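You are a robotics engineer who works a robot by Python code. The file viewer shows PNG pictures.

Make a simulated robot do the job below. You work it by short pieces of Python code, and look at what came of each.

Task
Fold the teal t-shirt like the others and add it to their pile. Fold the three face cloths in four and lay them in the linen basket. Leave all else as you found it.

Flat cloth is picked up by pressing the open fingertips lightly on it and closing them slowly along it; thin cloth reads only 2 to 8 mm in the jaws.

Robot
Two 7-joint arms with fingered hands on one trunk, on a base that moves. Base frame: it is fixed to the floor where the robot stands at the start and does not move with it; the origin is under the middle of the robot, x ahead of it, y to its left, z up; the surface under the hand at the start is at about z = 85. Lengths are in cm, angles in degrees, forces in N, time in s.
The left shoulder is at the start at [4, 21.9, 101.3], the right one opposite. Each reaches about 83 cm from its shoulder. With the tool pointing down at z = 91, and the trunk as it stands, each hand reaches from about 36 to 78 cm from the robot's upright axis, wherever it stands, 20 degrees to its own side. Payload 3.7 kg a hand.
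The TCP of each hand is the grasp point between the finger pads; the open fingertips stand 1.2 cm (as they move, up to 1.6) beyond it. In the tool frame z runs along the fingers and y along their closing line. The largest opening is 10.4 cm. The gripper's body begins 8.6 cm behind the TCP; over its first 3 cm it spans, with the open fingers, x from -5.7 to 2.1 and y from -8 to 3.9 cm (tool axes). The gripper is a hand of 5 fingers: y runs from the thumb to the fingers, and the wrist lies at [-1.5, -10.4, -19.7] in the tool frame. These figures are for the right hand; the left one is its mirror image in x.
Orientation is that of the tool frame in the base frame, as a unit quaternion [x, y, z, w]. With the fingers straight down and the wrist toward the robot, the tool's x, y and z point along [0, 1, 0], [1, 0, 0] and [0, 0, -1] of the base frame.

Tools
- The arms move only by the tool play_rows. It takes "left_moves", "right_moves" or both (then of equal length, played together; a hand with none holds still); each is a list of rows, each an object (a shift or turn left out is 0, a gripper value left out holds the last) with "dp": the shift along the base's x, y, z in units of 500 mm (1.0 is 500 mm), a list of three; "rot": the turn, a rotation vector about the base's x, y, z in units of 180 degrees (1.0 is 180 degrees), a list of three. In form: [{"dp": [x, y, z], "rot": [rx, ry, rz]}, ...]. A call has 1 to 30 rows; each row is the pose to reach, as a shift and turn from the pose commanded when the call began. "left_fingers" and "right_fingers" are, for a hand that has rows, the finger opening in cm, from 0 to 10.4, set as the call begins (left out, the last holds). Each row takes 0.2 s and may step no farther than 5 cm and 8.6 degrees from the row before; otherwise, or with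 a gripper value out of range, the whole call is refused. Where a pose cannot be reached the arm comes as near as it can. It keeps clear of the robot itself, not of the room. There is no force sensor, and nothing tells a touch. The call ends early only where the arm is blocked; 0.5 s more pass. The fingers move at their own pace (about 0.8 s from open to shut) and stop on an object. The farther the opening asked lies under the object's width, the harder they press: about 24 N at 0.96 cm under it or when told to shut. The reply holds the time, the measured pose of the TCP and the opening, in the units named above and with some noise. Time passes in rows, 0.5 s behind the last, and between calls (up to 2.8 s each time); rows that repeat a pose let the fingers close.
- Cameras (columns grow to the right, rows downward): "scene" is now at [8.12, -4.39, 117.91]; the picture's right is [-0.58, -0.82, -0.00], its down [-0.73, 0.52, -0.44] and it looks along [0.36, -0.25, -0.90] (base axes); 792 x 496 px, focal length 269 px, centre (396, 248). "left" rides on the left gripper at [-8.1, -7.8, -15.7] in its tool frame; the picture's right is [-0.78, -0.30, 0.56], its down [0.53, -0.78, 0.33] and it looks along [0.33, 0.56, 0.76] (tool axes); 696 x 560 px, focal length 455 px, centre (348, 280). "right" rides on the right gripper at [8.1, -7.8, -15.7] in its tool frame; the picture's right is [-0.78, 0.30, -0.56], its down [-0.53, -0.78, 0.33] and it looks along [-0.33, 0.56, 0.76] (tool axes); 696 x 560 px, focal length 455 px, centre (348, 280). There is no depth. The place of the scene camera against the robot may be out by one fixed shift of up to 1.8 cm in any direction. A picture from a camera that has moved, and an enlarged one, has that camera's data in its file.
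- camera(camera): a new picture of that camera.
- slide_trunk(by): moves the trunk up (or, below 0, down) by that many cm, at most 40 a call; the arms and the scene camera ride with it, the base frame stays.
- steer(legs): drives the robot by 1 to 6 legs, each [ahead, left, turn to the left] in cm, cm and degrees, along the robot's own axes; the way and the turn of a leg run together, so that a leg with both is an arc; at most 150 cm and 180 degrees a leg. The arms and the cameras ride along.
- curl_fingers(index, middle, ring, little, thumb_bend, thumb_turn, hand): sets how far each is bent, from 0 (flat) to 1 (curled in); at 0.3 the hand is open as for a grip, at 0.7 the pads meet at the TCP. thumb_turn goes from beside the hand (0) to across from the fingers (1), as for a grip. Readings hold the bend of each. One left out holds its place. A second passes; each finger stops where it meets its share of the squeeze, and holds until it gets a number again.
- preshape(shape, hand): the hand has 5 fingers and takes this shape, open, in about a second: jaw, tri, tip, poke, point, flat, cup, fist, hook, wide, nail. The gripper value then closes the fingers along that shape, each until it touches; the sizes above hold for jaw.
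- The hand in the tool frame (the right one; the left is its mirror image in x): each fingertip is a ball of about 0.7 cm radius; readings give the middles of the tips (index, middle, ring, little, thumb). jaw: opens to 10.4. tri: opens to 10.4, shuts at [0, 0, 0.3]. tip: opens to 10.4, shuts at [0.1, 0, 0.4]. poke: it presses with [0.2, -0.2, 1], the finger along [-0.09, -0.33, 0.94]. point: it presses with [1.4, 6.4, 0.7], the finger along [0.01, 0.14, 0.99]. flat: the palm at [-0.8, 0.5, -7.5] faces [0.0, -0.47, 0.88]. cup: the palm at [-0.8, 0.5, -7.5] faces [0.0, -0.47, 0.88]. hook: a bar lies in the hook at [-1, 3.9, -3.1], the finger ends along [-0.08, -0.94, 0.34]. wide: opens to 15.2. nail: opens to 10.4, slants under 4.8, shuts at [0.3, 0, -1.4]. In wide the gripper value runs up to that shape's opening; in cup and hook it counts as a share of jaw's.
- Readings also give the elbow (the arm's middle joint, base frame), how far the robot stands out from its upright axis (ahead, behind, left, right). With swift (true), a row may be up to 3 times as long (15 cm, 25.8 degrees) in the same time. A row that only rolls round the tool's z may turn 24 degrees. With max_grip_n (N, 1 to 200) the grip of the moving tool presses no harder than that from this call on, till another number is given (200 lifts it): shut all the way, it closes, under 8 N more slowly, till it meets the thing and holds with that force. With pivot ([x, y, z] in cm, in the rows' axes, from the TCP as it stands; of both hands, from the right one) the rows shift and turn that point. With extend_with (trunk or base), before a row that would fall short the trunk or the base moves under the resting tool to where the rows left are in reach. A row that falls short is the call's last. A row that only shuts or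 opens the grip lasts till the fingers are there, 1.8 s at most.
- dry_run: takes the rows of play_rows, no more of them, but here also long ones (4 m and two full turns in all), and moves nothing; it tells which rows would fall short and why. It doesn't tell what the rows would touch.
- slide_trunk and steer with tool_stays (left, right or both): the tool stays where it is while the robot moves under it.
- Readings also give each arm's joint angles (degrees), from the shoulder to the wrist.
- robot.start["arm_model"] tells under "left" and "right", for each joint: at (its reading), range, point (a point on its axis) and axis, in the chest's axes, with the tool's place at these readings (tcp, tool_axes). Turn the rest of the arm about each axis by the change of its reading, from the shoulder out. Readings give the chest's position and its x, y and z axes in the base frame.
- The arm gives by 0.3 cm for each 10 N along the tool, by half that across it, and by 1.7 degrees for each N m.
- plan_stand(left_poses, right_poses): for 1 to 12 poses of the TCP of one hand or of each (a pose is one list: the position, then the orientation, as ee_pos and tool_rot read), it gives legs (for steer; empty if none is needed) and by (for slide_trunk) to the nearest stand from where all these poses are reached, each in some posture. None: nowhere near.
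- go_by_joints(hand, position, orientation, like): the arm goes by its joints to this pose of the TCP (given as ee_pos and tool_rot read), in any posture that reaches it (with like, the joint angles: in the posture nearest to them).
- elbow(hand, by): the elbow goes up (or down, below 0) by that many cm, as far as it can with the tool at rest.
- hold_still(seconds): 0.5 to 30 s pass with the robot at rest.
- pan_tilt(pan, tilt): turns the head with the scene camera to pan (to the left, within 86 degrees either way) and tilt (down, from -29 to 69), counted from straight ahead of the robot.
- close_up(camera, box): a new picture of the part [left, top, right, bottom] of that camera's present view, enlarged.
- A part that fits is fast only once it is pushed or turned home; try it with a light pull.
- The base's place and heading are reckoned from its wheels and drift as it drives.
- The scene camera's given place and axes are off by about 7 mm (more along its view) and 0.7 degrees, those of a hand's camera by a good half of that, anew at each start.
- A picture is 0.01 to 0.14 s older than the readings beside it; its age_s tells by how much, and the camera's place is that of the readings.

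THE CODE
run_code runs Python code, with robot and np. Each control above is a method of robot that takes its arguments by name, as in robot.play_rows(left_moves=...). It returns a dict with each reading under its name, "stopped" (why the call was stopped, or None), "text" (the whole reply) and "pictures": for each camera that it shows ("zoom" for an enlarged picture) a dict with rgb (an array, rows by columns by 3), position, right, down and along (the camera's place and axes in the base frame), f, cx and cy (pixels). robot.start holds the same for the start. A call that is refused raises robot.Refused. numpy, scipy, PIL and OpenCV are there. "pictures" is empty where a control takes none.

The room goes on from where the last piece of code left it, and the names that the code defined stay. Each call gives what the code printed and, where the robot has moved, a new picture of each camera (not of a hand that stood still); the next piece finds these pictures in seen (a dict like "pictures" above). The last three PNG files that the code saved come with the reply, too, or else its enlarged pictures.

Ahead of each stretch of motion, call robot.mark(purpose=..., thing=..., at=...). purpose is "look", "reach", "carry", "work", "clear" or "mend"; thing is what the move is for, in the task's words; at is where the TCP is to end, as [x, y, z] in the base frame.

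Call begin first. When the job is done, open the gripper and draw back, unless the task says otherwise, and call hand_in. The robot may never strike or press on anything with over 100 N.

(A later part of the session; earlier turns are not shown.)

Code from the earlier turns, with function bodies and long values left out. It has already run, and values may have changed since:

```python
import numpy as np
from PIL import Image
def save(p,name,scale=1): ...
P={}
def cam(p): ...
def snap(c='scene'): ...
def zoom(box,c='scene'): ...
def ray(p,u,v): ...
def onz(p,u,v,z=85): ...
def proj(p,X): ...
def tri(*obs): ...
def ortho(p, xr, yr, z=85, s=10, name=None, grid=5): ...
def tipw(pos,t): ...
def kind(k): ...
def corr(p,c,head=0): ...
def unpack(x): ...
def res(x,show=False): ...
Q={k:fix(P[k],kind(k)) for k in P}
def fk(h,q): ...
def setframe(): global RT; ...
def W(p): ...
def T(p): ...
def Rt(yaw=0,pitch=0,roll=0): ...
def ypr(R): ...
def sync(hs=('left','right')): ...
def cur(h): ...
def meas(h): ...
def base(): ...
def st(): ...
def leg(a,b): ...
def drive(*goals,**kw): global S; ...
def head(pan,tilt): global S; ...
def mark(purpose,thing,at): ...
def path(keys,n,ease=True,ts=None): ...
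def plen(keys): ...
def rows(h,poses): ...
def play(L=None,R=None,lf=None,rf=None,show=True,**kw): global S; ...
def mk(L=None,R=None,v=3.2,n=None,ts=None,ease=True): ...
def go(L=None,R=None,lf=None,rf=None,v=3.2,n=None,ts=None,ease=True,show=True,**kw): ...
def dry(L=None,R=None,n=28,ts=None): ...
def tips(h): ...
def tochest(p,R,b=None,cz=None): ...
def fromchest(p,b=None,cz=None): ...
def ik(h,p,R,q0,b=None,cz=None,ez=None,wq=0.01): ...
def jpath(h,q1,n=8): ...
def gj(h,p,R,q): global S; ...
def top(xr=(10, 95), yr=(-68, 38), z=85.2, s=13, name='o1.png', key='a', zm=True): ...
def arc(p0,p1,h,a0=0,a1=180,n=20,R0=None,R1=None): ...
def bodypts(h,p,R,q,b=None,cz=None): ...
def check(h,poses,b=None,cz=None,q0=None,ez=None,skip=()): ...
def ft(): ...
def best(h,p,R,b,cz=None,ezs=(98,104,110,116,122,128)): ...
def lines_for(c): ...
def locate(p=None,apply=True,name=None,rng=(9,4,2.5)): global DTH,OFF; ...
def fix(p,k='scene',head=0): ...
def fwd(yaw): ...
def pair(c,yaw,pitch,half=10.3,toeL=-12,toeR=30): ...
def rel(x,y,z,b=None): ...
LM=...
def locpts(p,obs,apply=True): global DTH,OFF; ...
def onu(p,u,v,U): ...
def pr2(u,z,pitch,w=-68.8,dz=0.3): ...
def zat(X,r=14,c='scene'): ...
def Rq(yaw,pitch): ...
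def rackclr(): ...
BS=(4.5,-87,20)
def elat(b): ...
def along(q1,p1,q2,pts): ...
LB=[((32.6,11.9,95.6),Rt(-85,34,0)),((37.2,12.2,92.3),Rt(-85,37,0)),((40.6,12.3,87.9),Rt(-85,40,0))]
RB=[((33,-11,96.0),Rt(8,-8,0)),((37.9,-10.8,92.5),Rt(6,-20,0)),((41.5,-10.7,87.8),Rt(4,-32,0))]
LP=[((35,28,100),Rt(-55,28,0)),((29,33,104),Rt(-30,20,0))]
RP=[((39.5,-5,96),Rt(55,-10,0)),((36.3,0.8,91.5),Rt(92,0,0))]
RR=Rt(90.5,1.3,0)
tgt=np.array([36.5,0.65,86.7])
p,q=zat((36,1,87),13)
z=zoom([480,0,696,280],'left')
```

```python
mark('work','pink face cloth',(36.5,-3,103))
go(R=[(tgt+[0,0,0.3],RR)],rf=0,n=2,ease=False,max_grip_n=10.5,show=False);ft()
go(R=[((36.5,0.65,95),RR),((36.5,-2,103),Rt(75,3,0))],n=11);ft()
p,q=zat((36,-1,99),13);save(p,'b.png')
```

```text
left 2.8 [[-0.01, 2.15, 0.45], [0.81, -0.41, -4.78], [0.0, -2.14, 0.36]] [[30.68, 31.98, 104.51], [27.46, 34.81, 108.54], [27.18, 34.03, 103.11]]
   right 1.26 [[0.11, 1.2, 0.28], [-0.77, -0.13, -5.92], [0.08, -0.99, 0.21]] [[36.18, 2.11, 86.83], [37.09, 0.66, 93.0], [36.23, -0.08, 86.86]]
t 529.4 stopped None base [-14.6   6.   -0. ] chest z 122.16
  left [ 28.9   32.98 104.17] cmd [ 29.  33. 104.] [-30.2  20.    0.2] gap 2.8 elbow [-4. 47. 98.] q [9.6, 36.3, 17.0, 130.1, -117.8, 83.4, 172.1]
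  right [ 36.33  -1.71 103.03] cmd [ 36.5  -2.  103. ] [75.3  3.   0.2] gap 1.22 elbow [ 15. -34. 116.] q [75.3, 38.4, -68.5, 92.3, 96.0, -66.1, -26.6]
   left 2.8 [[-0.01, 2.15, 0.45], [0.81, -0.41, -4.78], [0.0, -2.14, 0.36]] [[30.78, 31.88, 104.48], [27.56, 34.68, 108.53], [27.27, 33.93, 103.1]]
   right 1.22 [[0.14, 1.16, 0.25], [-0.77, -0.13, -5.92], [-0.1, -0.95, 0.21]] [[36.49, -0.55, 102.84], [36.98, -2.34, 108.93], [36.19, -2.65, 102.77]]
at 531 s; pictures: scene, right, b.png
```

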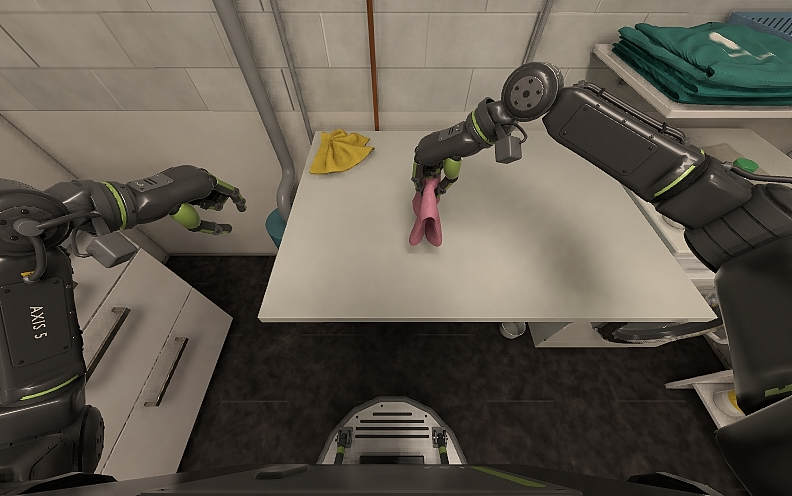

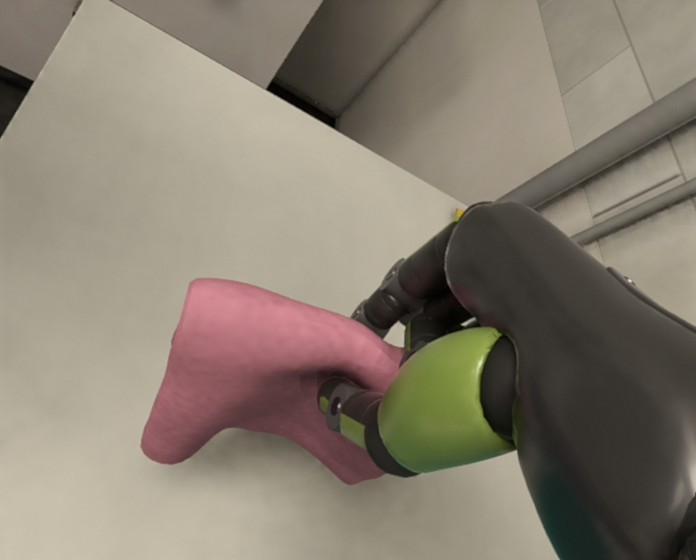

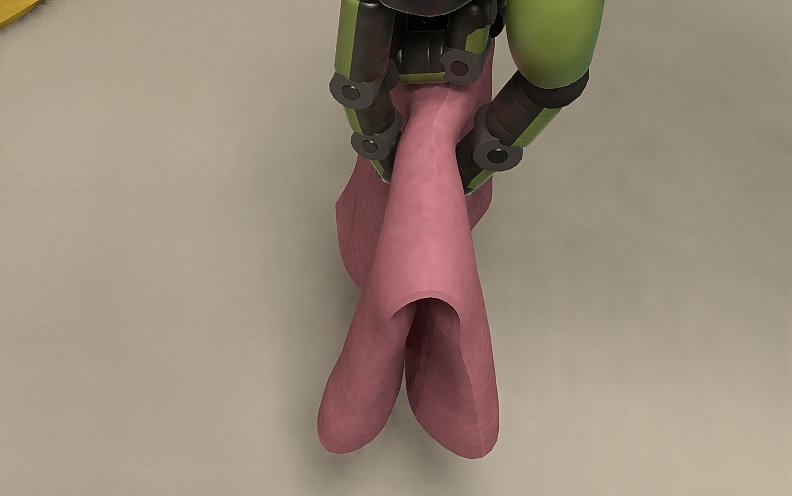

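```python
RP=[((37,-13,111),Rt(32,12,0)),((37.6,-28,120),Rt(-14,22,0))]
check('right',RP)
mark('carry','pink face cloth',(37.6,-28,120))
go(R=RP,n=20);ft()
p,q=zat((39,-28,115),14);save(p,'b.png');P['m1']=p;Q['m1']=q
pr=snap('right');save(pr,'a.png')
```

```text
right [ 37 -13 111] [32. 12.  0.] q [75, 59, -60, 113, 73, -63, 21] err 0.0 lim 31 el [7, -42, 119] (np.float64(29.6), 'elbow', 'table')
right [ 37.6 -28.  120. ] [-14.  22.  -0.] q [81, 68, -54, 118, 49, -85, 56] err 0.0 lim 26 el [3, -45, 121] (np.float64(26.9), 'fing', 'pile')
t 536.1 stopped None base [-14.6   6.   -0. ] chest z 122.07
  left [ 28.83  32.93 104.19] cmd [ 29.  33. 104.] [-30.2  20.    0.2] gap 2.8 elbow [-4. 47. 97.] q [9.8, 36.3, 16.9, 130.0, -117.8, 83.4, 172.2]
  right [ 37.52 -27.73 119.89] cmd [ 37.6 -28.  120. ] [-14.   22.2  -0.2] gap 1.22 elbow [  3. -45. 122.] q [85.7, 69.0, -59.3, 119.4, 49.8, -84.0, 57.5]
   left 2.8 [[-0.01, 2.15, 0.45], [0.81, -0.41, -4.78], [0.0, -2.14, 0.36]] [[30.71, 31.83, 104.5], [27.49, 34.63, 108.55], [27.2, 33.88, 103.12]]
   right 1.22 [[0.14, 1.16, 0.25], [-0.77, -0.13, -5.92], [-0.34, -0.99, 0.1]] [[38.68, -27.88, 120.1], [35.04, -27.89, 125.32], [36.58, -27.85, 119.42]]
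at 537 s; pictures: scene, right, b.png, a.png
```

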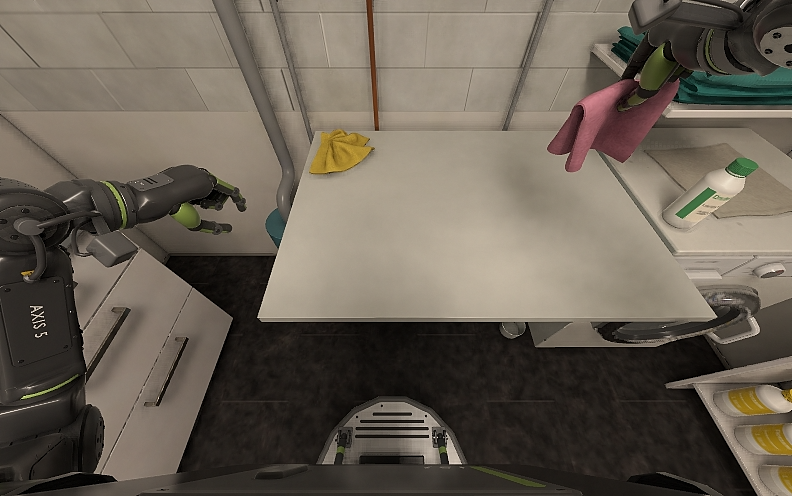

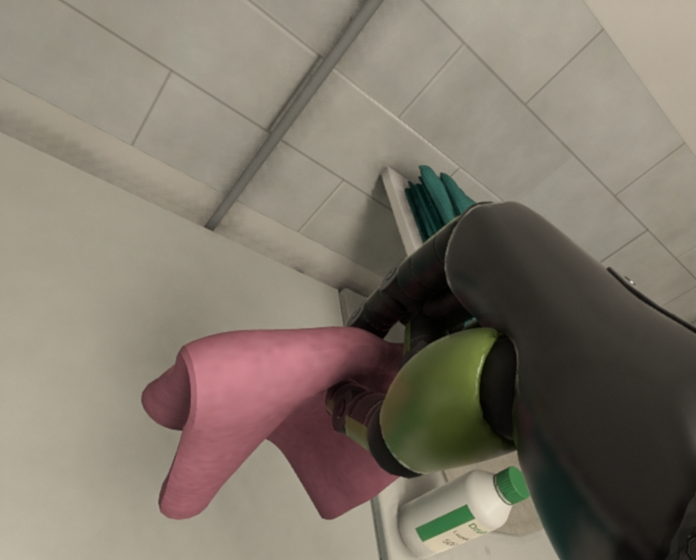

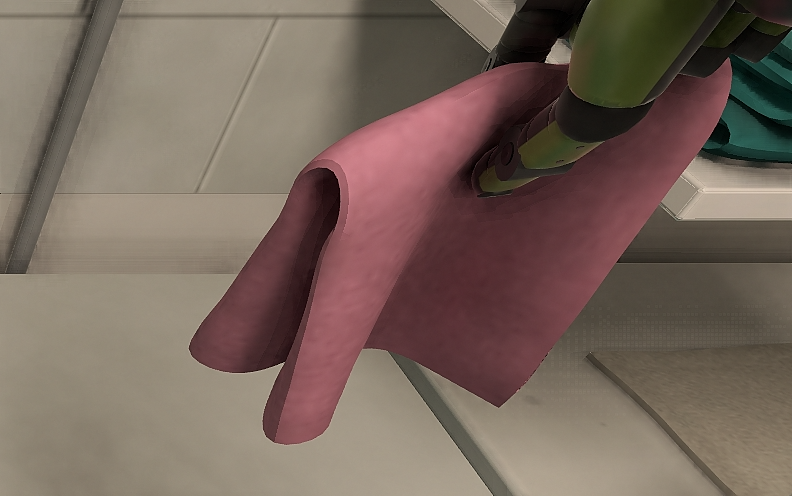

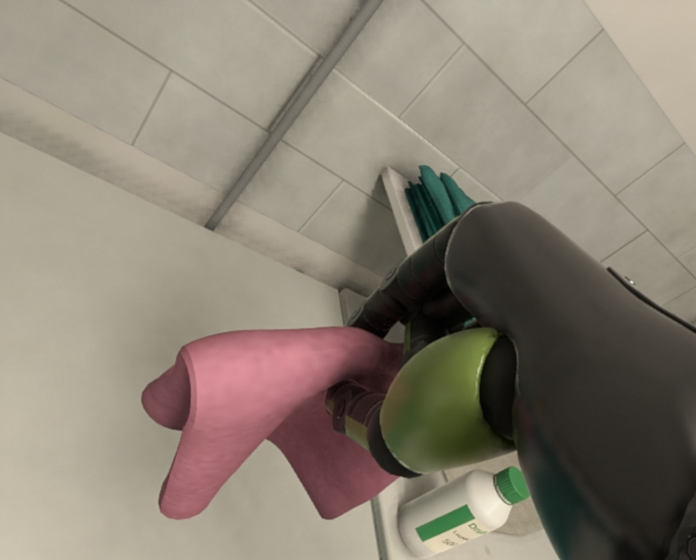

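```python
S=robot.elbow(hand='right',by=-15.5);sync();st();ft()
print(S.get('stands out'), [k for k in S.keys()])
```

```text
t 538.7 stopped None base [-14.6   6.   -0. ] chest z 122.3
  left [ 28.92  32.97 104.14] cmd [ 28.92  32.97 104.14] [-30.   20.    0.2] gap 2.8 elbow [-4. 47. 98.] q [9.5, 36.0, 17.0, 130.0, -118.0, 83.4, 171.9]
  right [ 37.5  -27.69 119.86] cmd [ 37.5  -27.69 119.86] [-14.1  22.2   0. ] gap 1.22 elbow [ 12. -32. 107.] q [51.8, 30.6, -1.1, 119.6, 19.6, -111.2, 19.3]
   left 2.8 [[-0.01, 2.15, 0.45], [0.81, -0.41, -4.78], [0.0, -2.14, 0.36]] [[30.8, 31.87, 104.45], [27.56, 34.66, 108.49], [27.29, 33.91, 103.07]]
   right 1.22 [[0.14, 1.16, 0.25], [-0.77, -0.13, -5.92], [-0.34, -0.99, 0.1]] [[38.67, -27.84, 120.07], [35.03, -27.86, 125.29], [36.57, -27.8, 119.39]]
[54.7, 29.7, 48.3, 45.0] ['stopped', 'text', 't', 'left_ee_pos', 'left_tool_rot', 'left_finger_gap', 'left_shape', 'left_bend', 'left_fingertips', 'left_joint angles', 'left_elbow', 'right_ee_pos', 'right_tool_rot', 'right_finger_gap', 'right_shape', 'right_bend', 'right_fingertips', 'right_joint angles', 'right_elbow', 'trunk travel left (down, up)', 'robot x, y, heading', 'stands out', 'chest position', 'chest axes', 'head pan, tilt', 'pictures']
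at 539 s; pictures: scene
```

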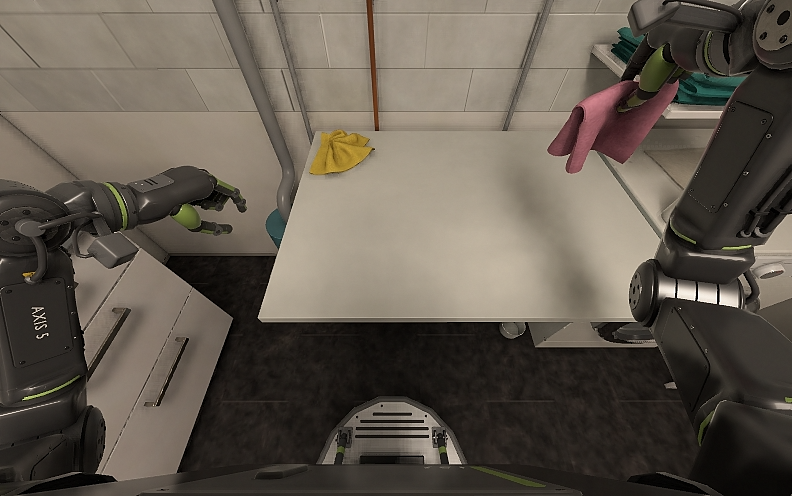

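```python
print(elat((-11,-68.5,11)),elat(BS),BS)
mark('carry','pink face cloth',rel(52,-34,120,BS))
drive((-11,-68.5,11),BS)
head(-24,36);rackclr();ft()
p=snap();q=fix(p);P['s']=p
print({k:np.round(proj(q,v)).tolist() for k,v in LM.items() if k in('sfl','sfr','bfr','bfl','bbl','wfl')})
save(p,'a.png',2)
```

```text
[  22.8 -100.5  107.3] [  42.9 -113.3  107.3] (4.5, -87, 20)
[[-3.55, -74.59, 11.01], [10.0, -21.99, 9.0]]
t 545.6 stopped None base [  3.9 -86.9  19.8] chest z 122.32
  left [ 35.52 -47.24 104.2 ] cmd [ 35.52 -47.24 104.2 ] [-10.4  20.    0.2] gap 2.8 elbow [ -0. -45.  98.] q [9.5, 36.0, 17.0, 130.0, -117.9, 83.4, 171.9]
  right [  64.13 -101.47  119.9 ] cmd [  64.13 -101.47  119.9 ] [ 5.7 22.3 -0.4] gap 1.23 elbow [  42. -114.  107.] q [51.9, 30.7, -1.4, 119.7, 19.5, -111.2, 19.5]
upper arm axis to rack corner 12.4 elbow [  41.9 -114.   107.1]
   left 2.8 [[-0.01, 2.15, 0.45], [0.81, -0.41, -4.78], [0.0, -2.14, 0.36]] [[37.63, -47.59, 104.5], [33.65, -46.04, 108.55], [33.63, -46.85, 103.12]]
   right 1.23 [[0.14, 1.16, 0.25], [-0.77, -0.13, -5.92], [-0.35, -1.03, 0.26]] [[65.26, -101.17, 120.13], [61.82, -102.39, 125.35], [63.29, -101.86, 119.29]]
{'sfl': [180.0, 290.0], 'sfr': [356.0, 282.0], 'bfr': [592.0, 188.0], 'bfl': [366.0, 194.0], 'bbl': [366.0, 164.0], 'wfl': [245.0, 461.0]}
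at 547 s; pictures: scene, right, left, a.png
```

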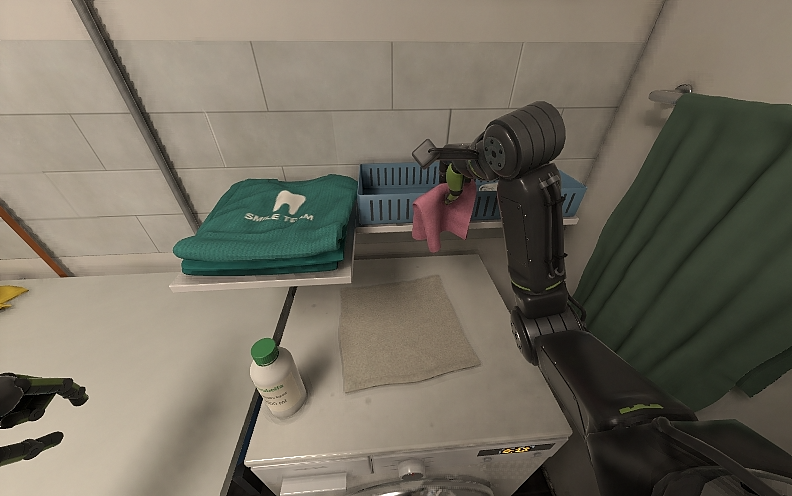

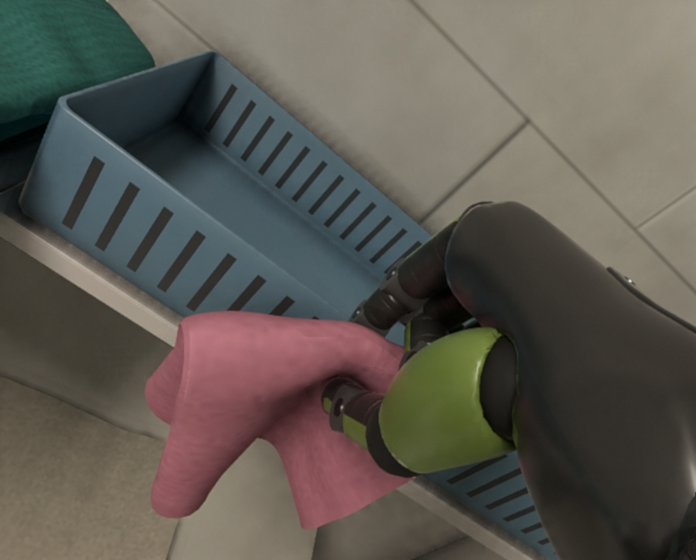

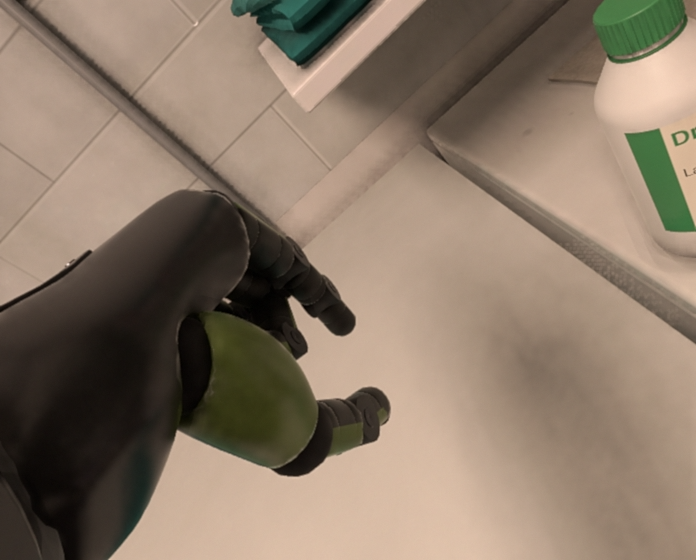

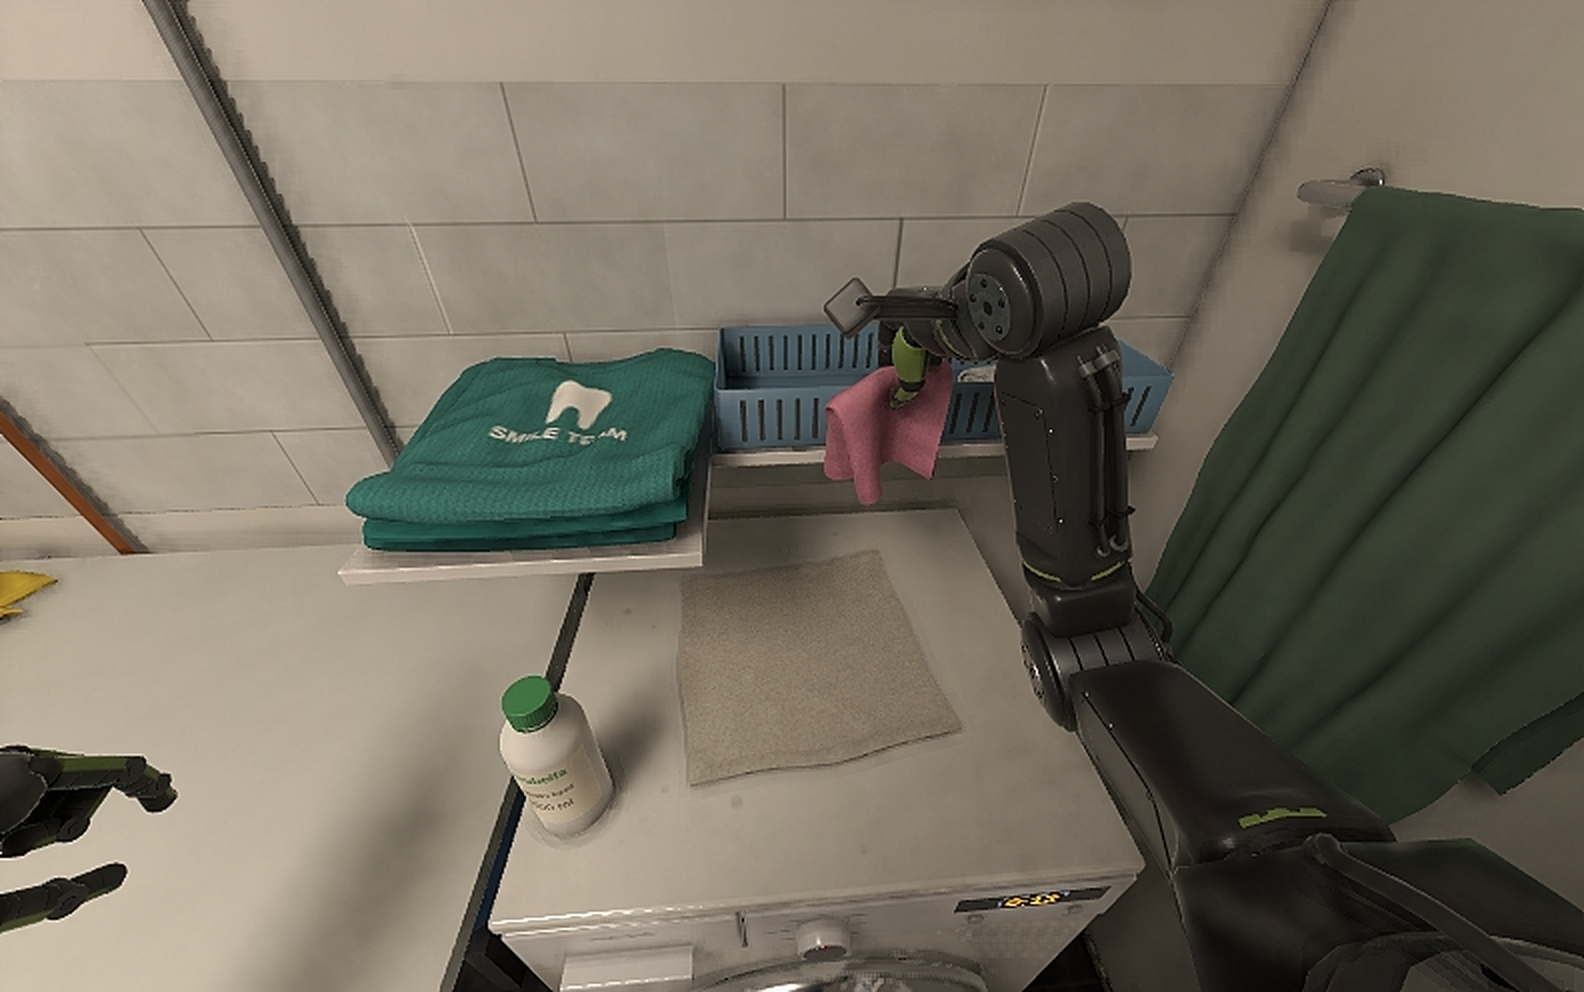

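```python
print(LM)
im=Image.fromarray(np.asarray(P['s']['rgb']).astype(np.uint8));q=fix(P['s'])
from PIL import ImageDraw
W_=Image.new('RGB',(3*360,2*360))
cent={}
for i,k in enumerate(('sfl','sfr','bfr','bfl','bbl','wfl')):
    u,v=proj(q,LM[k]);u=int(u)-3;v=int(v);c=im.crop((u-18,v-18,u+18,v+18)).resize((360,360),Image.BICUBIC);cent[k]=(u-18,v-18)
    d=ImageDraw.Draw(c);d.text((4,4),k+str(cent[k]),fill=(255,255,0))
    W_.paste(c,(i%3*360,i//3*360))
W_.save('a.png')
```

```text
{'sfl': (54.1, -53.35, 108.05), 'sfr': (54.05, -84.15, 108.05), 'sflt': (54.2, -53.4, 109.6), 'sbl': (92.1, -53.5, 109.6), 'bfr': (71.4, -137.1, 117.05), 'bbr': (90.9, -137.1, 117.05), 'bfl': (71.9, -86.1, 117), 'bbl': (91.2, -85.9, 117.05), 'wfl': (35.3, -63.9, 84.8), 'tnr': (18.25, -61.75, 85), 'tfr': (87.45, -61.75, 85), 'tnl': (18.25, 33.3, 85), 'tfl': (87.45, 33.3, 85)}
at 547 s; pictures: a.png
```

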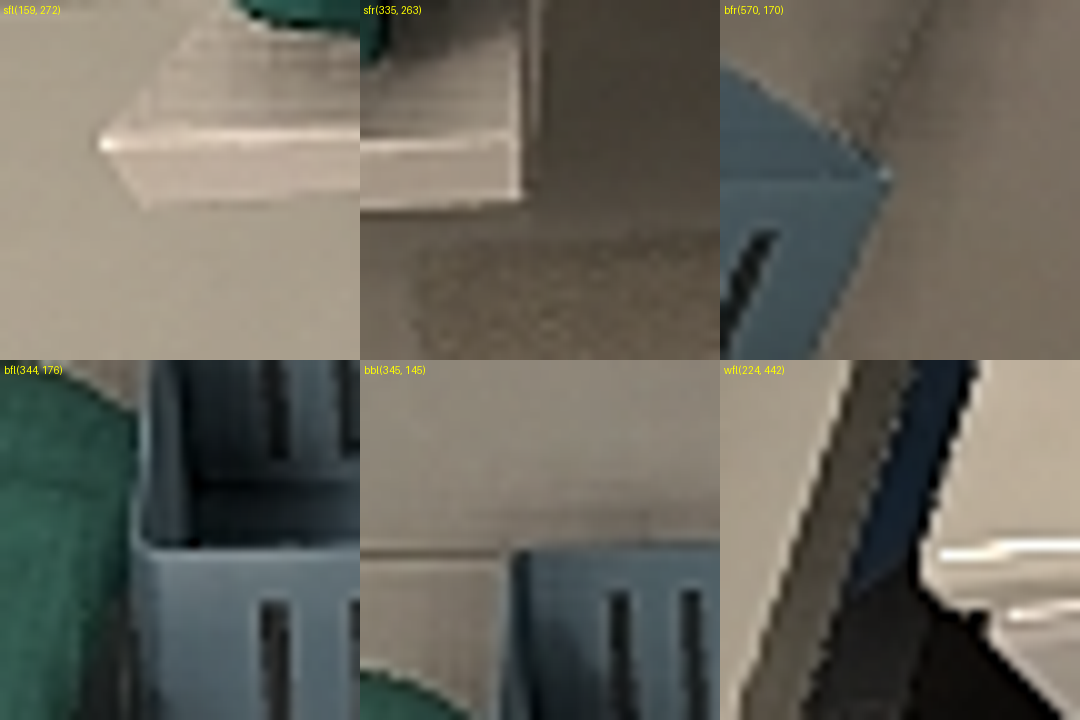

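```python
locpts(P['s'],{'sfl':(173.3,292.8),'sfr':(351.2,282.9),'bfr':(586.9,187.8),'bfl':(358.0,194.8),'bbl':(359.8,164.0),'wfl':(244.5,462.5)})
st();rackclr()
pr=snap('right');qr=fix(pr,'right');print([np.round(proj(qr,LM[k])) for k in('bfl','bbl')])
p,q=zat((65,-103,116),13);save(p,'b.png');P['m1']=p;Q['m1']=q
```

```text
shift [-0.26  0.98  0.73] res [ 0.2 -0.3  0.2 -0.4 -1.4 -0.4  2.5 -0.2  1.4  0.  -3.8  0.8]
base now [  3.9 -87.2  19.1]
t 547.1 stopped None base [  3.9 -87.2  19.1] chest z 122.32
  left [ 36.03 -47.87 104.19] cmd [ 36.07 -47.91 104.2 ] [-11.2  20.    0.2] gap 2.8 elbow [  0. -45.  98.] q [9.5, 36.0, 17.0, 130.0, -117.9, 83.4, 171.9]
  right [  63.96 -102.46  119.92] cmd [  63.98 -102.51  119.9 ] [ 5.  22.3 -0.4] gap 1.23 elbow [  42. -115.  107.] q [51.9, 30.7, -1.4, 119.6, 19.5, -111.2, 19.5]
upper arm axis to rack corner 11.8 elbow [  41.6 -114.8  107.1]
[array([ 77., 114.]), array([218.,  56.])]
at 547 s; pictures: b.png
```

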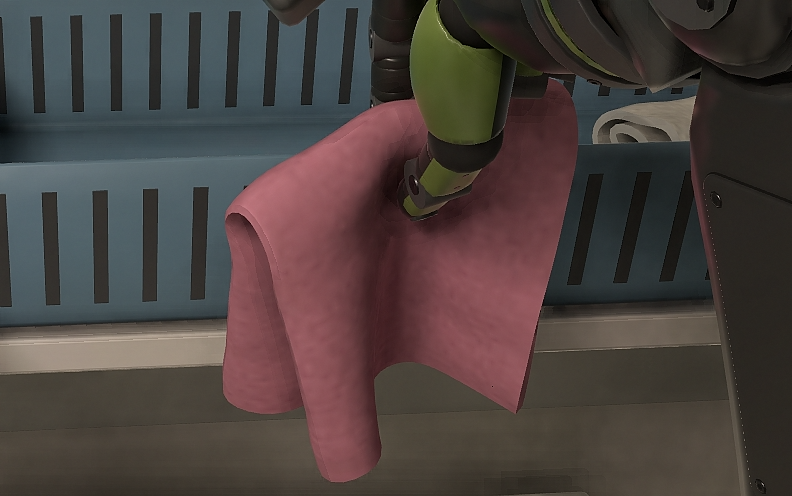

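```python
q=Q['m1']
print('lobe',tri((q,350,478),(qr,176,514)),'corner',tri((q,517,411),(qr,305,528)),'ridge end',tri((q,236,210),(qr,186,322)),'far lobe',tri((q,245,408),(qr,155,412)))
w=-109.3
RP=[((67.5,-107,120.6),Rt(1,19,0)),((71.5,w,122),Rt(-2,15,0)),((76.3,w,120.8),Rt(-2,9,0)),((78.8,w,116.3),Rt(-2,5,0)),((80.5,w,113.9),Rt(-2,4,0)),((82,w,113.1),Rt(-2,4,0))]
check('right',RP+[((83.2,w,113.3),Rt(-2,4,0)),((85.3,w,116),Rt(-2,7,0)),((84.5,w,120),Rt(-2,9,0))])
dry(R=RP+[((83.2,w,113.3),Rt(-2,4,0)),((85.3,w,116),Rt(-2,7,0)),((84.5,w,120),Rt(-2,9,0))])
```

```text
lobe (array([  61.8, -101.3,  108.2]), [0.11, 0.11]) corner (array([  63.5, -107.9,  109.7]), [0.01, 0.01]) ridge end (array([ 61.8, -96.1, 119.7]), [0.23, 0.23]) far lobe (array([ 65.4, -97.7, 109.1]), [0.09, 0.09])
right [  67.5 -107.   120.6] [ 1. 19.  0.] q [55, 34, 1, 109, 20, -108, 16] err 0.0 lim 7 el [42, -116, 109] (np.float64(6.5), 'upper', 'rack')
right [  71.5 -109.3  122. ] [-2. 15. -0.] q [63, 35, -2, 94, 19, -106, 13] err 0.0 lim 9 el [44, -116, 112] (np.float64(6.7), 'upper', 'rack')
right [  76.3 -109.3  120.8] [-2.  9.  0.] q [71, 32, -6, 75, 17, -100, 9] err 0.0 lim 15 el [45, -114, 116] (np.float64(7.4), 'upper', 'rack')
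right [  78.8 -109.3  116.3] [-2.  5.  0.] q [71, 31, -7, 66, 17, -95, 8] err 0.0 lim 20 el [45, -113, 115] (np.float64(6.0), 'thumbbase', 'bfront')
right [  80.5 -109.3  113.9] [-2.  4. -0.] q [71, 30, -8, 60, 16, -90, 7] err 0.0 lim 25 el [45, -113, 115] (np.float64(4.2), 'thumbbase', 'bfront')
right [  82.  -109.3  113.1] [-2.  4. -0.] q [73, 29, -9, 54, 16, -86, 6] err 0.0 lim 29 el [46, -112, 116] (np.float64(3.9), 'fing', 'bback')
right [  83.2 -109.3  113.3] [-2.  4. -0.] q [76, 28, -9, 48, 15, -83, 5] err 0.0 lim 32 el [46, -112, 118] (np.float64(2.8), 'fing', 'bback')
right [  85.3 -109.3  116. ] [-2.  7.  0.] q [83, 27, -11, 38, 14, -77, 3] err 0.0 lim 36 el [46, -111, 121] (np.float64(2.0), 'fing', 'wall')
right [  84.5 -109.3  120. ] [-2.  9.  0.] q [85, 28, -11, 42, 13, -81, 4] err 0.0 lim 34 el [46, -111, 122] (np.float64(3.0), 'fing', 'wall')
every row is in reach
right fingertips at the last pose, as now bent (base frame): [[100.3, -94.3, 119.9], [98.2, -95.5, 125.9], [98.0, -97.2, 126.4], [97.9, -98.5, 126.9], [98.3, -95.0, 119.7]]
at 547 s; pictures: scene
```

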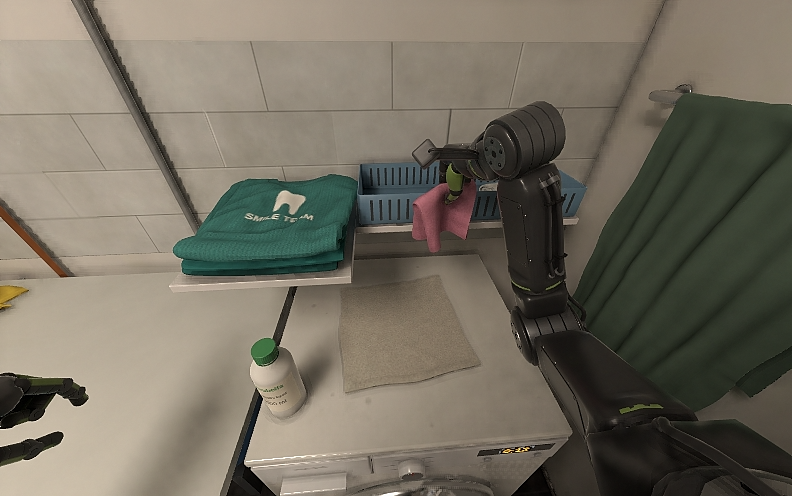

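```python
RP=[((67.5,-107.5,120.8),Rt(1,19,0)),((71.5,w,122.5),Rt(-2,15,0)),((77,w,121.3),Rt(-2,9,0)),((79.8,w,116.7),Rt(-2,5,0)),((82,w,114.2),Rt(-2,4,0)),((83.6,w,113.2),Rt(-2,4,0))]
mark('carry','pink face cloth',(83.6,w,113.2))
go(R=RP,n=18,max_grip_n=9.5);ft();rackclr()
pr=snap('right');qr=fix(pr,'right')
p,q=zat((80,-109,114),13);save(p,'b.png')
```

```text
t 551.2 stopped None base [  3.9 -87.2  19.1] chest z 122.25
  left [ 35.97 -47.85 104.15] cmd [ 36.07 -47.91 104.2 ] [-11.1  20.1   0.2] gap 2.8 elbow [  0. -45.  98.] q [9.5, 36.0, 17.0, 130.0, -118.0, 83.4, 171.8]
  right [  83.55 -109.15  113.76] cmd [  83.6 -109.3  113.2] [-1.9  4.   0.2] gap 1.03 elbow [  46. -112.  118.] q [77.6, 28.2, -10.1, 46.2, 15.2, -82.3, 5.2]
   left 2.8 [[-0.01, 2.15, 0.45], [0.81, -0.41, -4.78], [0.0, -2.14, 0.36]] [[38.1, -48.27, 104.47], [34.13, -46.67, 108.5], [34.11, -47.48, 103.08]]
   right 1.03 [[0.14, 1.16, 0.25], [-0.77, -0.13, -5.92], [-0.26, -1.14, 0.18]] [[84.73, -109.05, 113.59], [82.99, -109.92, 119.65], [82.42, -109.38, 113.5]]
upper arm axis to rack corner 12.9 elbow [  46.1 -111.6  118.1]
at 551 s; pictures: scene, right, b.png
```

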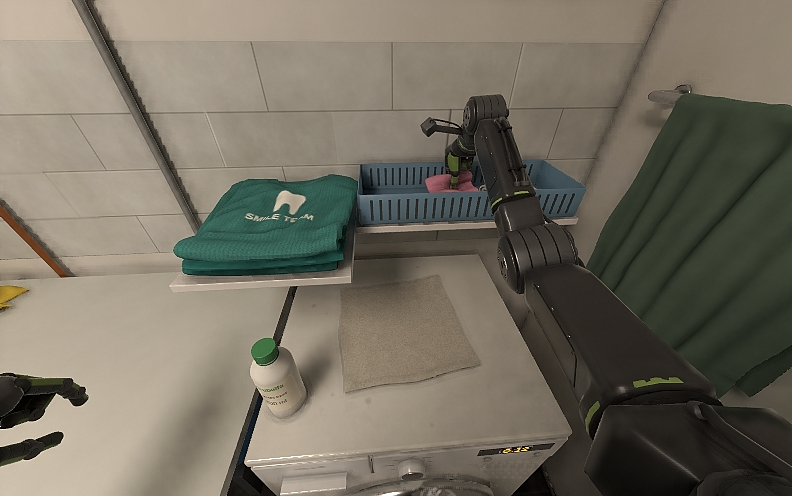

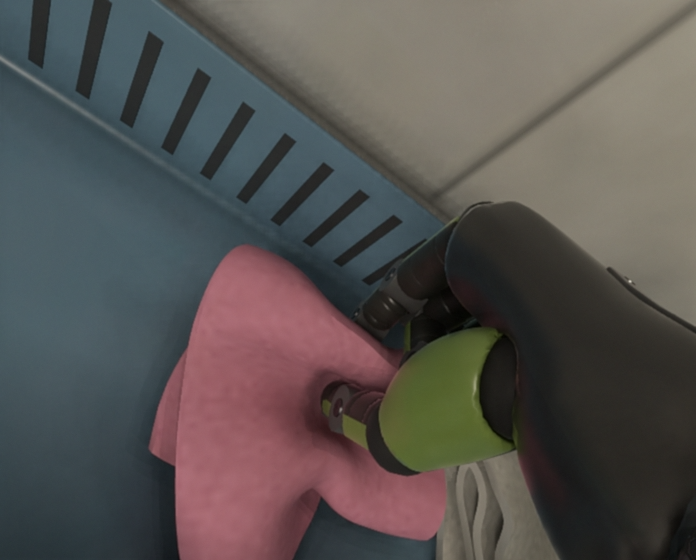

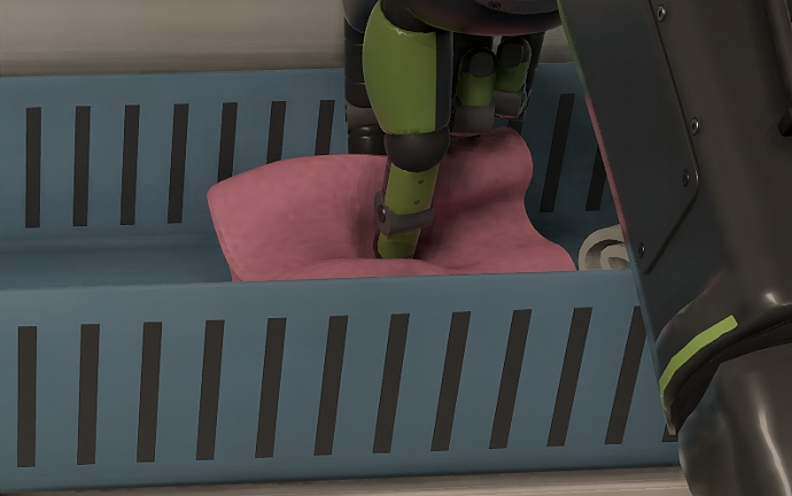

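```python
z=zoom([120,230,520,560],'right');save(z,'b.png');qz=fix(z,'right')
ortho(qr,(70,93),(-125,-96),z=112,s=28,name='o1.png');print(qr['position']);st()
```

```text
[  75.31414011 -100.42411741  128.87969774]
t 551.2 stopped None base [  3.9 -87.2  19.1] chest z 122.25
  left [ 35.97 -47.85 104.15] cmd [ 36.07 -47.91 104.2 ] [-11.1  20.1   0.2] gap 2.8 elbow [  0. -45.  98.] q [9.5, 36.0, 17.0, 130.0, -118.0, 83.4, 171.8]
  right [  83.55 -109.15  113.76] cmd [  83.6 -109.3  113.2] [-1.9  4.   0.2] gap 1.03 elbow [  46. -112.  118.] q [77.6, 28.2, -10.1, 46.2, 15.2, -82.3, 5.2]
at 551 s; pictures: b.png, o1.png
```

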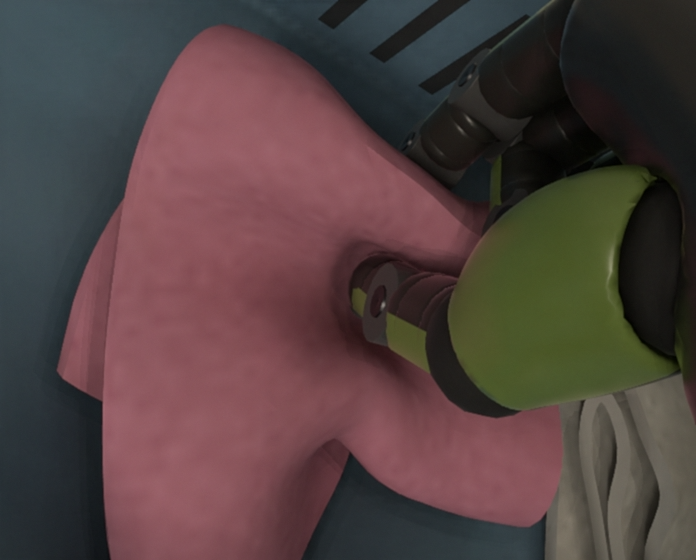

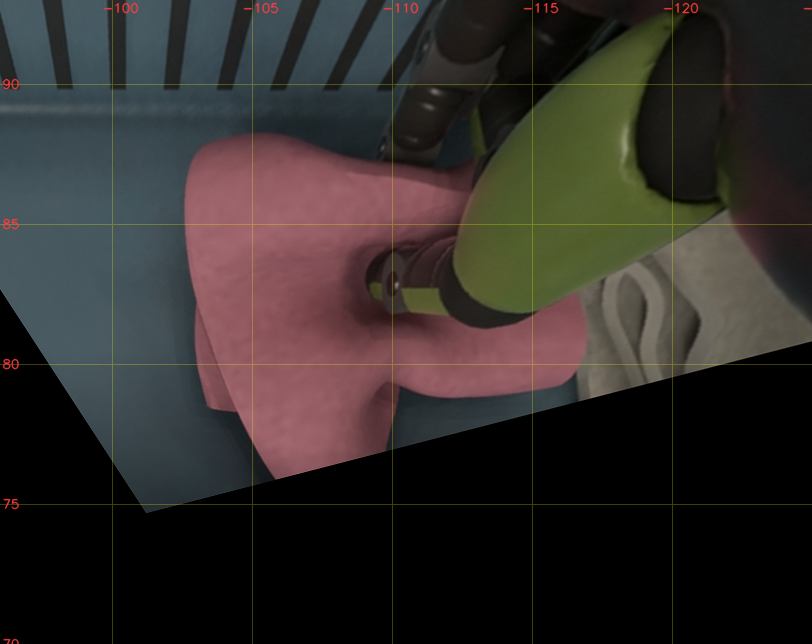

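```python
RP=[((82.5,w,120),Rt(-2,7,0)),((76,w,127),Rt(-2,15,0)),((69,w+.5,126.5),Rt(0,22,0)),((66,w+1,121.5),Rt(1,22,0))]
check('right',RP)
C2=[((69.5,w,120.6),Rt(-1,17,0)),((73.3,w,120.2),Rt(-2,11,0)),((76.3,w,117.6),Rt(-2,4,0)),((78.4,w,114.9),Rt(-2,0,0)),((80.5,w,113.6),Rt(-2,0,0)),((83.6,w,113.2),Rt(-2,2,0))]
check('right',RP[-1:]+C2)
dry(R=RP+C2,n=30)
```

```text
right [  82.5 -109.3  120. ] [-2.  7.  0.] q [83, 29, -11, 49, 15, -87, 5] err 0.0 lim 28 el [46, -111, 121] (np.float64(4.8), 'fing', 'wall')
right [  76.  -109.3  127. ] [-2. 15. -0.] q [77, 32, -7, 76, 16, -101, 9] err 0.0 lim 14 el [46, -114, 118] (np.float64(7.5), 'upper', 'rack')
right [  69.  -108.8  126.5] [ 0. 22.  0.] q [65, 35, 0, 102, 19, -108, 12] err 0.0 lim 7 el [44, -116, 113] (np.float64(6.8), 'upper', 'rack')
right [  66.  -108.3  121.5] [ 1. 22. -0.] q [53, 34, 5, 114, 20, -109, 14] err 0.0 lim 6 el [42, -116, 108] (np.float64(6.4), 'upper', 'rack')
right [  66.  -108.3  121.5] [ 1. 22. -0.] q [53, 33, 6, 114, 19, -110, 13] err 0.0 lim 5 el [42, -116, 108] (np.float64(6.5), 'upper', 'rack')
right [  69.5 -109.3  120.6] [-1. 17. -0.] q [57, 33, 3, 102, 18, -107, 12] err 0.0 lim 8 el [43, -116, 110] (np.float64(6.7), 'upper', 'rack')
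right [  73.3 -109.3  120.2] [-2. 11. -0.] q [65, 32, -1, 87, 16, -105, 10] err 0.0 lim 10 el [44, -114, 113] (np.float64(7.2), 'upper', 'rack')
right [  76.3 -109.3  117.6] [-2.  4. -0.] q [70, 30, -4, 72, 15, -101, 8] err 0.0 lim 14 el [45, -113, 115] (np.float64(7.5), 'thumbbase', 'bfront')
right [  78.4 -109.3  114.9] [-2. -0.  0.] q [72, 29, -5, 61, 14, -97, 6] err 0.0 lim 18 el [45, -112, 116] (np.float64(5.2), 'thumbbase', 'bfront')
right [  80.5 -109.3  113.6] [-2. -0.  0.] q [75, 28, -6, 53, 14, -91, 5] err 0.0 lim 24 el [46, -112, 117] (np.float64(4.5), 'thumbbase', 'bfront')
right [  83.6 -109.3  113.2] [-2.  2.  0.] q [80, 27, -8, 41, 12, -82, 3] err 0.0 lim 33 el [46, -111, 119] (np.float64(2.2), 'fing', 'bback')
every row is in reach
right fingertips at the last pose, as now bent (base frame): [[99.4, -94.5, 113.0], [98.0, -95.6, 119.2], [97.9, -97.3, 119.7], [97.9, -98.5, 120.2], [97.2, -95.1, 113.0]]
at 551 s; pictures: scene
```

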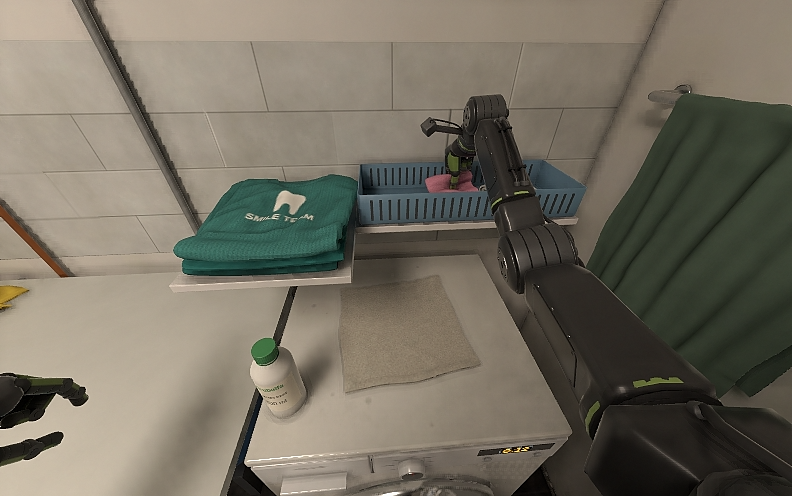

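```python
mark('mend','pink face cloth',(66,w+1,121.5))
go(R=RP,n=15);ft();rackclr()
pr=snap('right');qr=fix(pr,'right')
p,q=zat((66,-108,116),13);save(p,'b.png');P['m1']=p;Q['m1']=q
```

```text
t 554.5 stopped None base [  3.9 -87.2  19.1] chest z 122.23
  left [ 36.03 -47.95 104.15] cmd [ 36.07 -47.91 104.2 ] [-11.2  20.    0.1] gap 2.8 elbow [  0. -45.  98.] q [9.5, 36.0, 17.0, 130.0, -117.9, 83.4, 171.9]
  right [  66.02 -108.33  121.61] cmd [  66.  -108.3  121.5] [ 0.8 22.1  0.1] gap 1.03 elbow [  42. -117.  108.] q [53.4, 34.5, 4.3, 113.9, 20.5, -109.7, 14.8]
   left 2.8 [[-0.01, 2.15, 0.45], [0.81, -0.41, -4.78], [0.0, -2.14, 0.36]] [[38.16, -48.38, 104.46], [34.2, -46.77, 108.5], [34.18, -47.58, 103.08]]
   right 1.03 [[0.14, 1.16, 0.25], [-0.77, -0.13, -5.92], [-0.17, -1.13, 0.25]] [[67.19, -108.17, 121.82], [63.69, -109.14, 127.04], [65.07, -108.51, 120.95]]
upper arm axis to rack corner 11.2 elbow [  41.8 -116.7  108.3]
at 555 s; pictures: scene, right, b.png
```

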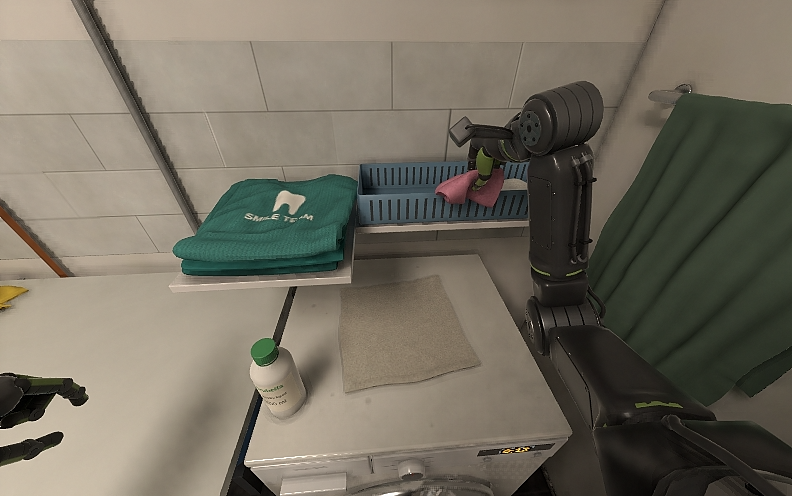

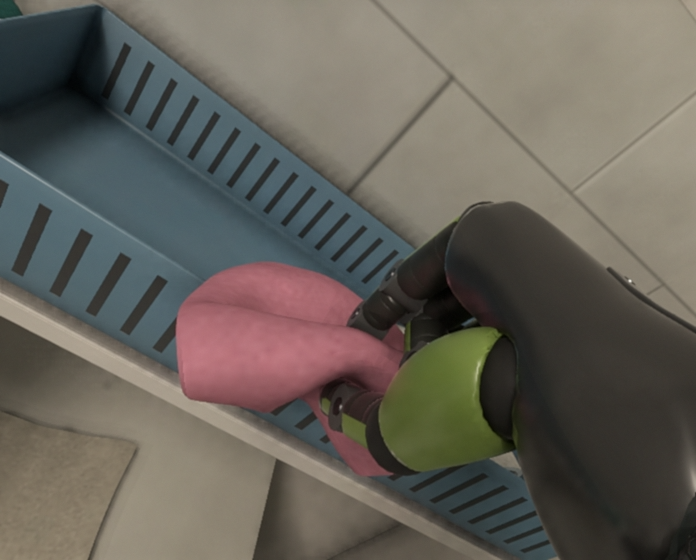

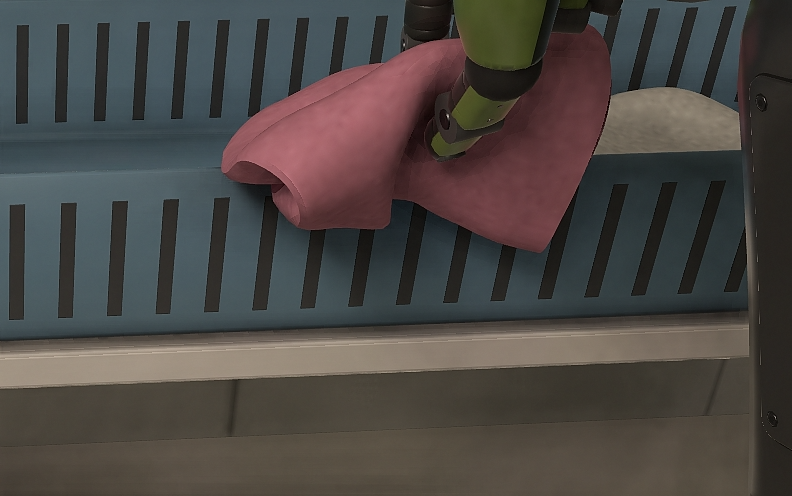

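```python
RP=[((63.5,w+1.5,124.5),Rt(2,28,0)),((61,w+2,124),Rt(3,31,0)),((62.5,w+2,121.5),Rt(3,26,0))]
check('right',RP);dry(R=RP,n=8)
go(R=RP,n=8);ft();rackclr()
pr=snap('right');qr=fix(pr,'right')
p,q=zat((63,-107,116),13);save(p,'b.png');P['m1']=p;Q['m1']=q
```

```text
right [  63.5 -107.8  124.5] [ 2. 28. -0.] q [54, 35, 6, 121, 21, -111, 15] err 0.0 lim 4 el [42, -117, 109] (np.float64(6.3), 'upper', 'rack')
right [  61.  -107.3  124. ] [ 3. 31. -0.] q [50, 34, 9, 128, 22, -112, 16] err 0.0 lim 3 el [41, -117, 107] (np.float64(6.2), 'upper', 'rack')
right [  62.5 -107.3  121.5] [ 3. 26.  0.] q [48, 34, 8, 124, 22, -111, 15] err 0.0 lim 4 el [40, -117, 106] (np.float64(6.2), 'upper', 'rack')
every row is in reach
right fingertips at the last pose, as now bent (base frame): [[78.2, -95.6, 121.8], [74.6, -97.3, 126.8], [74.4, -99.1, 127.2], [74.4, -100.3, 127.6], [76.3, -96.3, 120.9]]
t 556.6 stopped None base [  3.9 -87.2  19.1] chest z 122.18
  left [ 36.04 -47.97 104.16] cmd [ 36.07 -47.91 104.2 ] [-11.2  20.    0.1] gap 2.8 elbow [  0. -46.  98.] q [9.6, 36.1, 17.0, 130.0, -117.9, 83.5, 171.9]
  right [  62.53 -107.17  121.52] cmd [  62.5 -107.3  121.5] [ 3.  25.8  0.3] gap 1.04 elbow [  40. -121.  108.] q [47.9, 42.3, 2.8, 124.0, 29.2, -107.6, 24.8]
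   left 2.8 [[-0.01, 2.15, 0.45], [0.81, -0.41, -4.78], [0.0, -2.14, 0.36]] [[38.17, -48.4, 104.47], [34.21, -46.79, 108.51], [34.19, -47.6, 103.09]]
   right 1.04 [[0.06, 1.03, 0.36], [-0.77, -0.13, -5.92], [-0.16, -0.98, 0.13]] [[63.61, -107.05, 121.64], [59.88, -108.11, 126.79], [61.71, -107.37, 120.98]]
upper arm axis to rack corner 9.4 elbow [  39.5 -121.2  108.5]
at 558 s; pictures: scene, right, b.png
```

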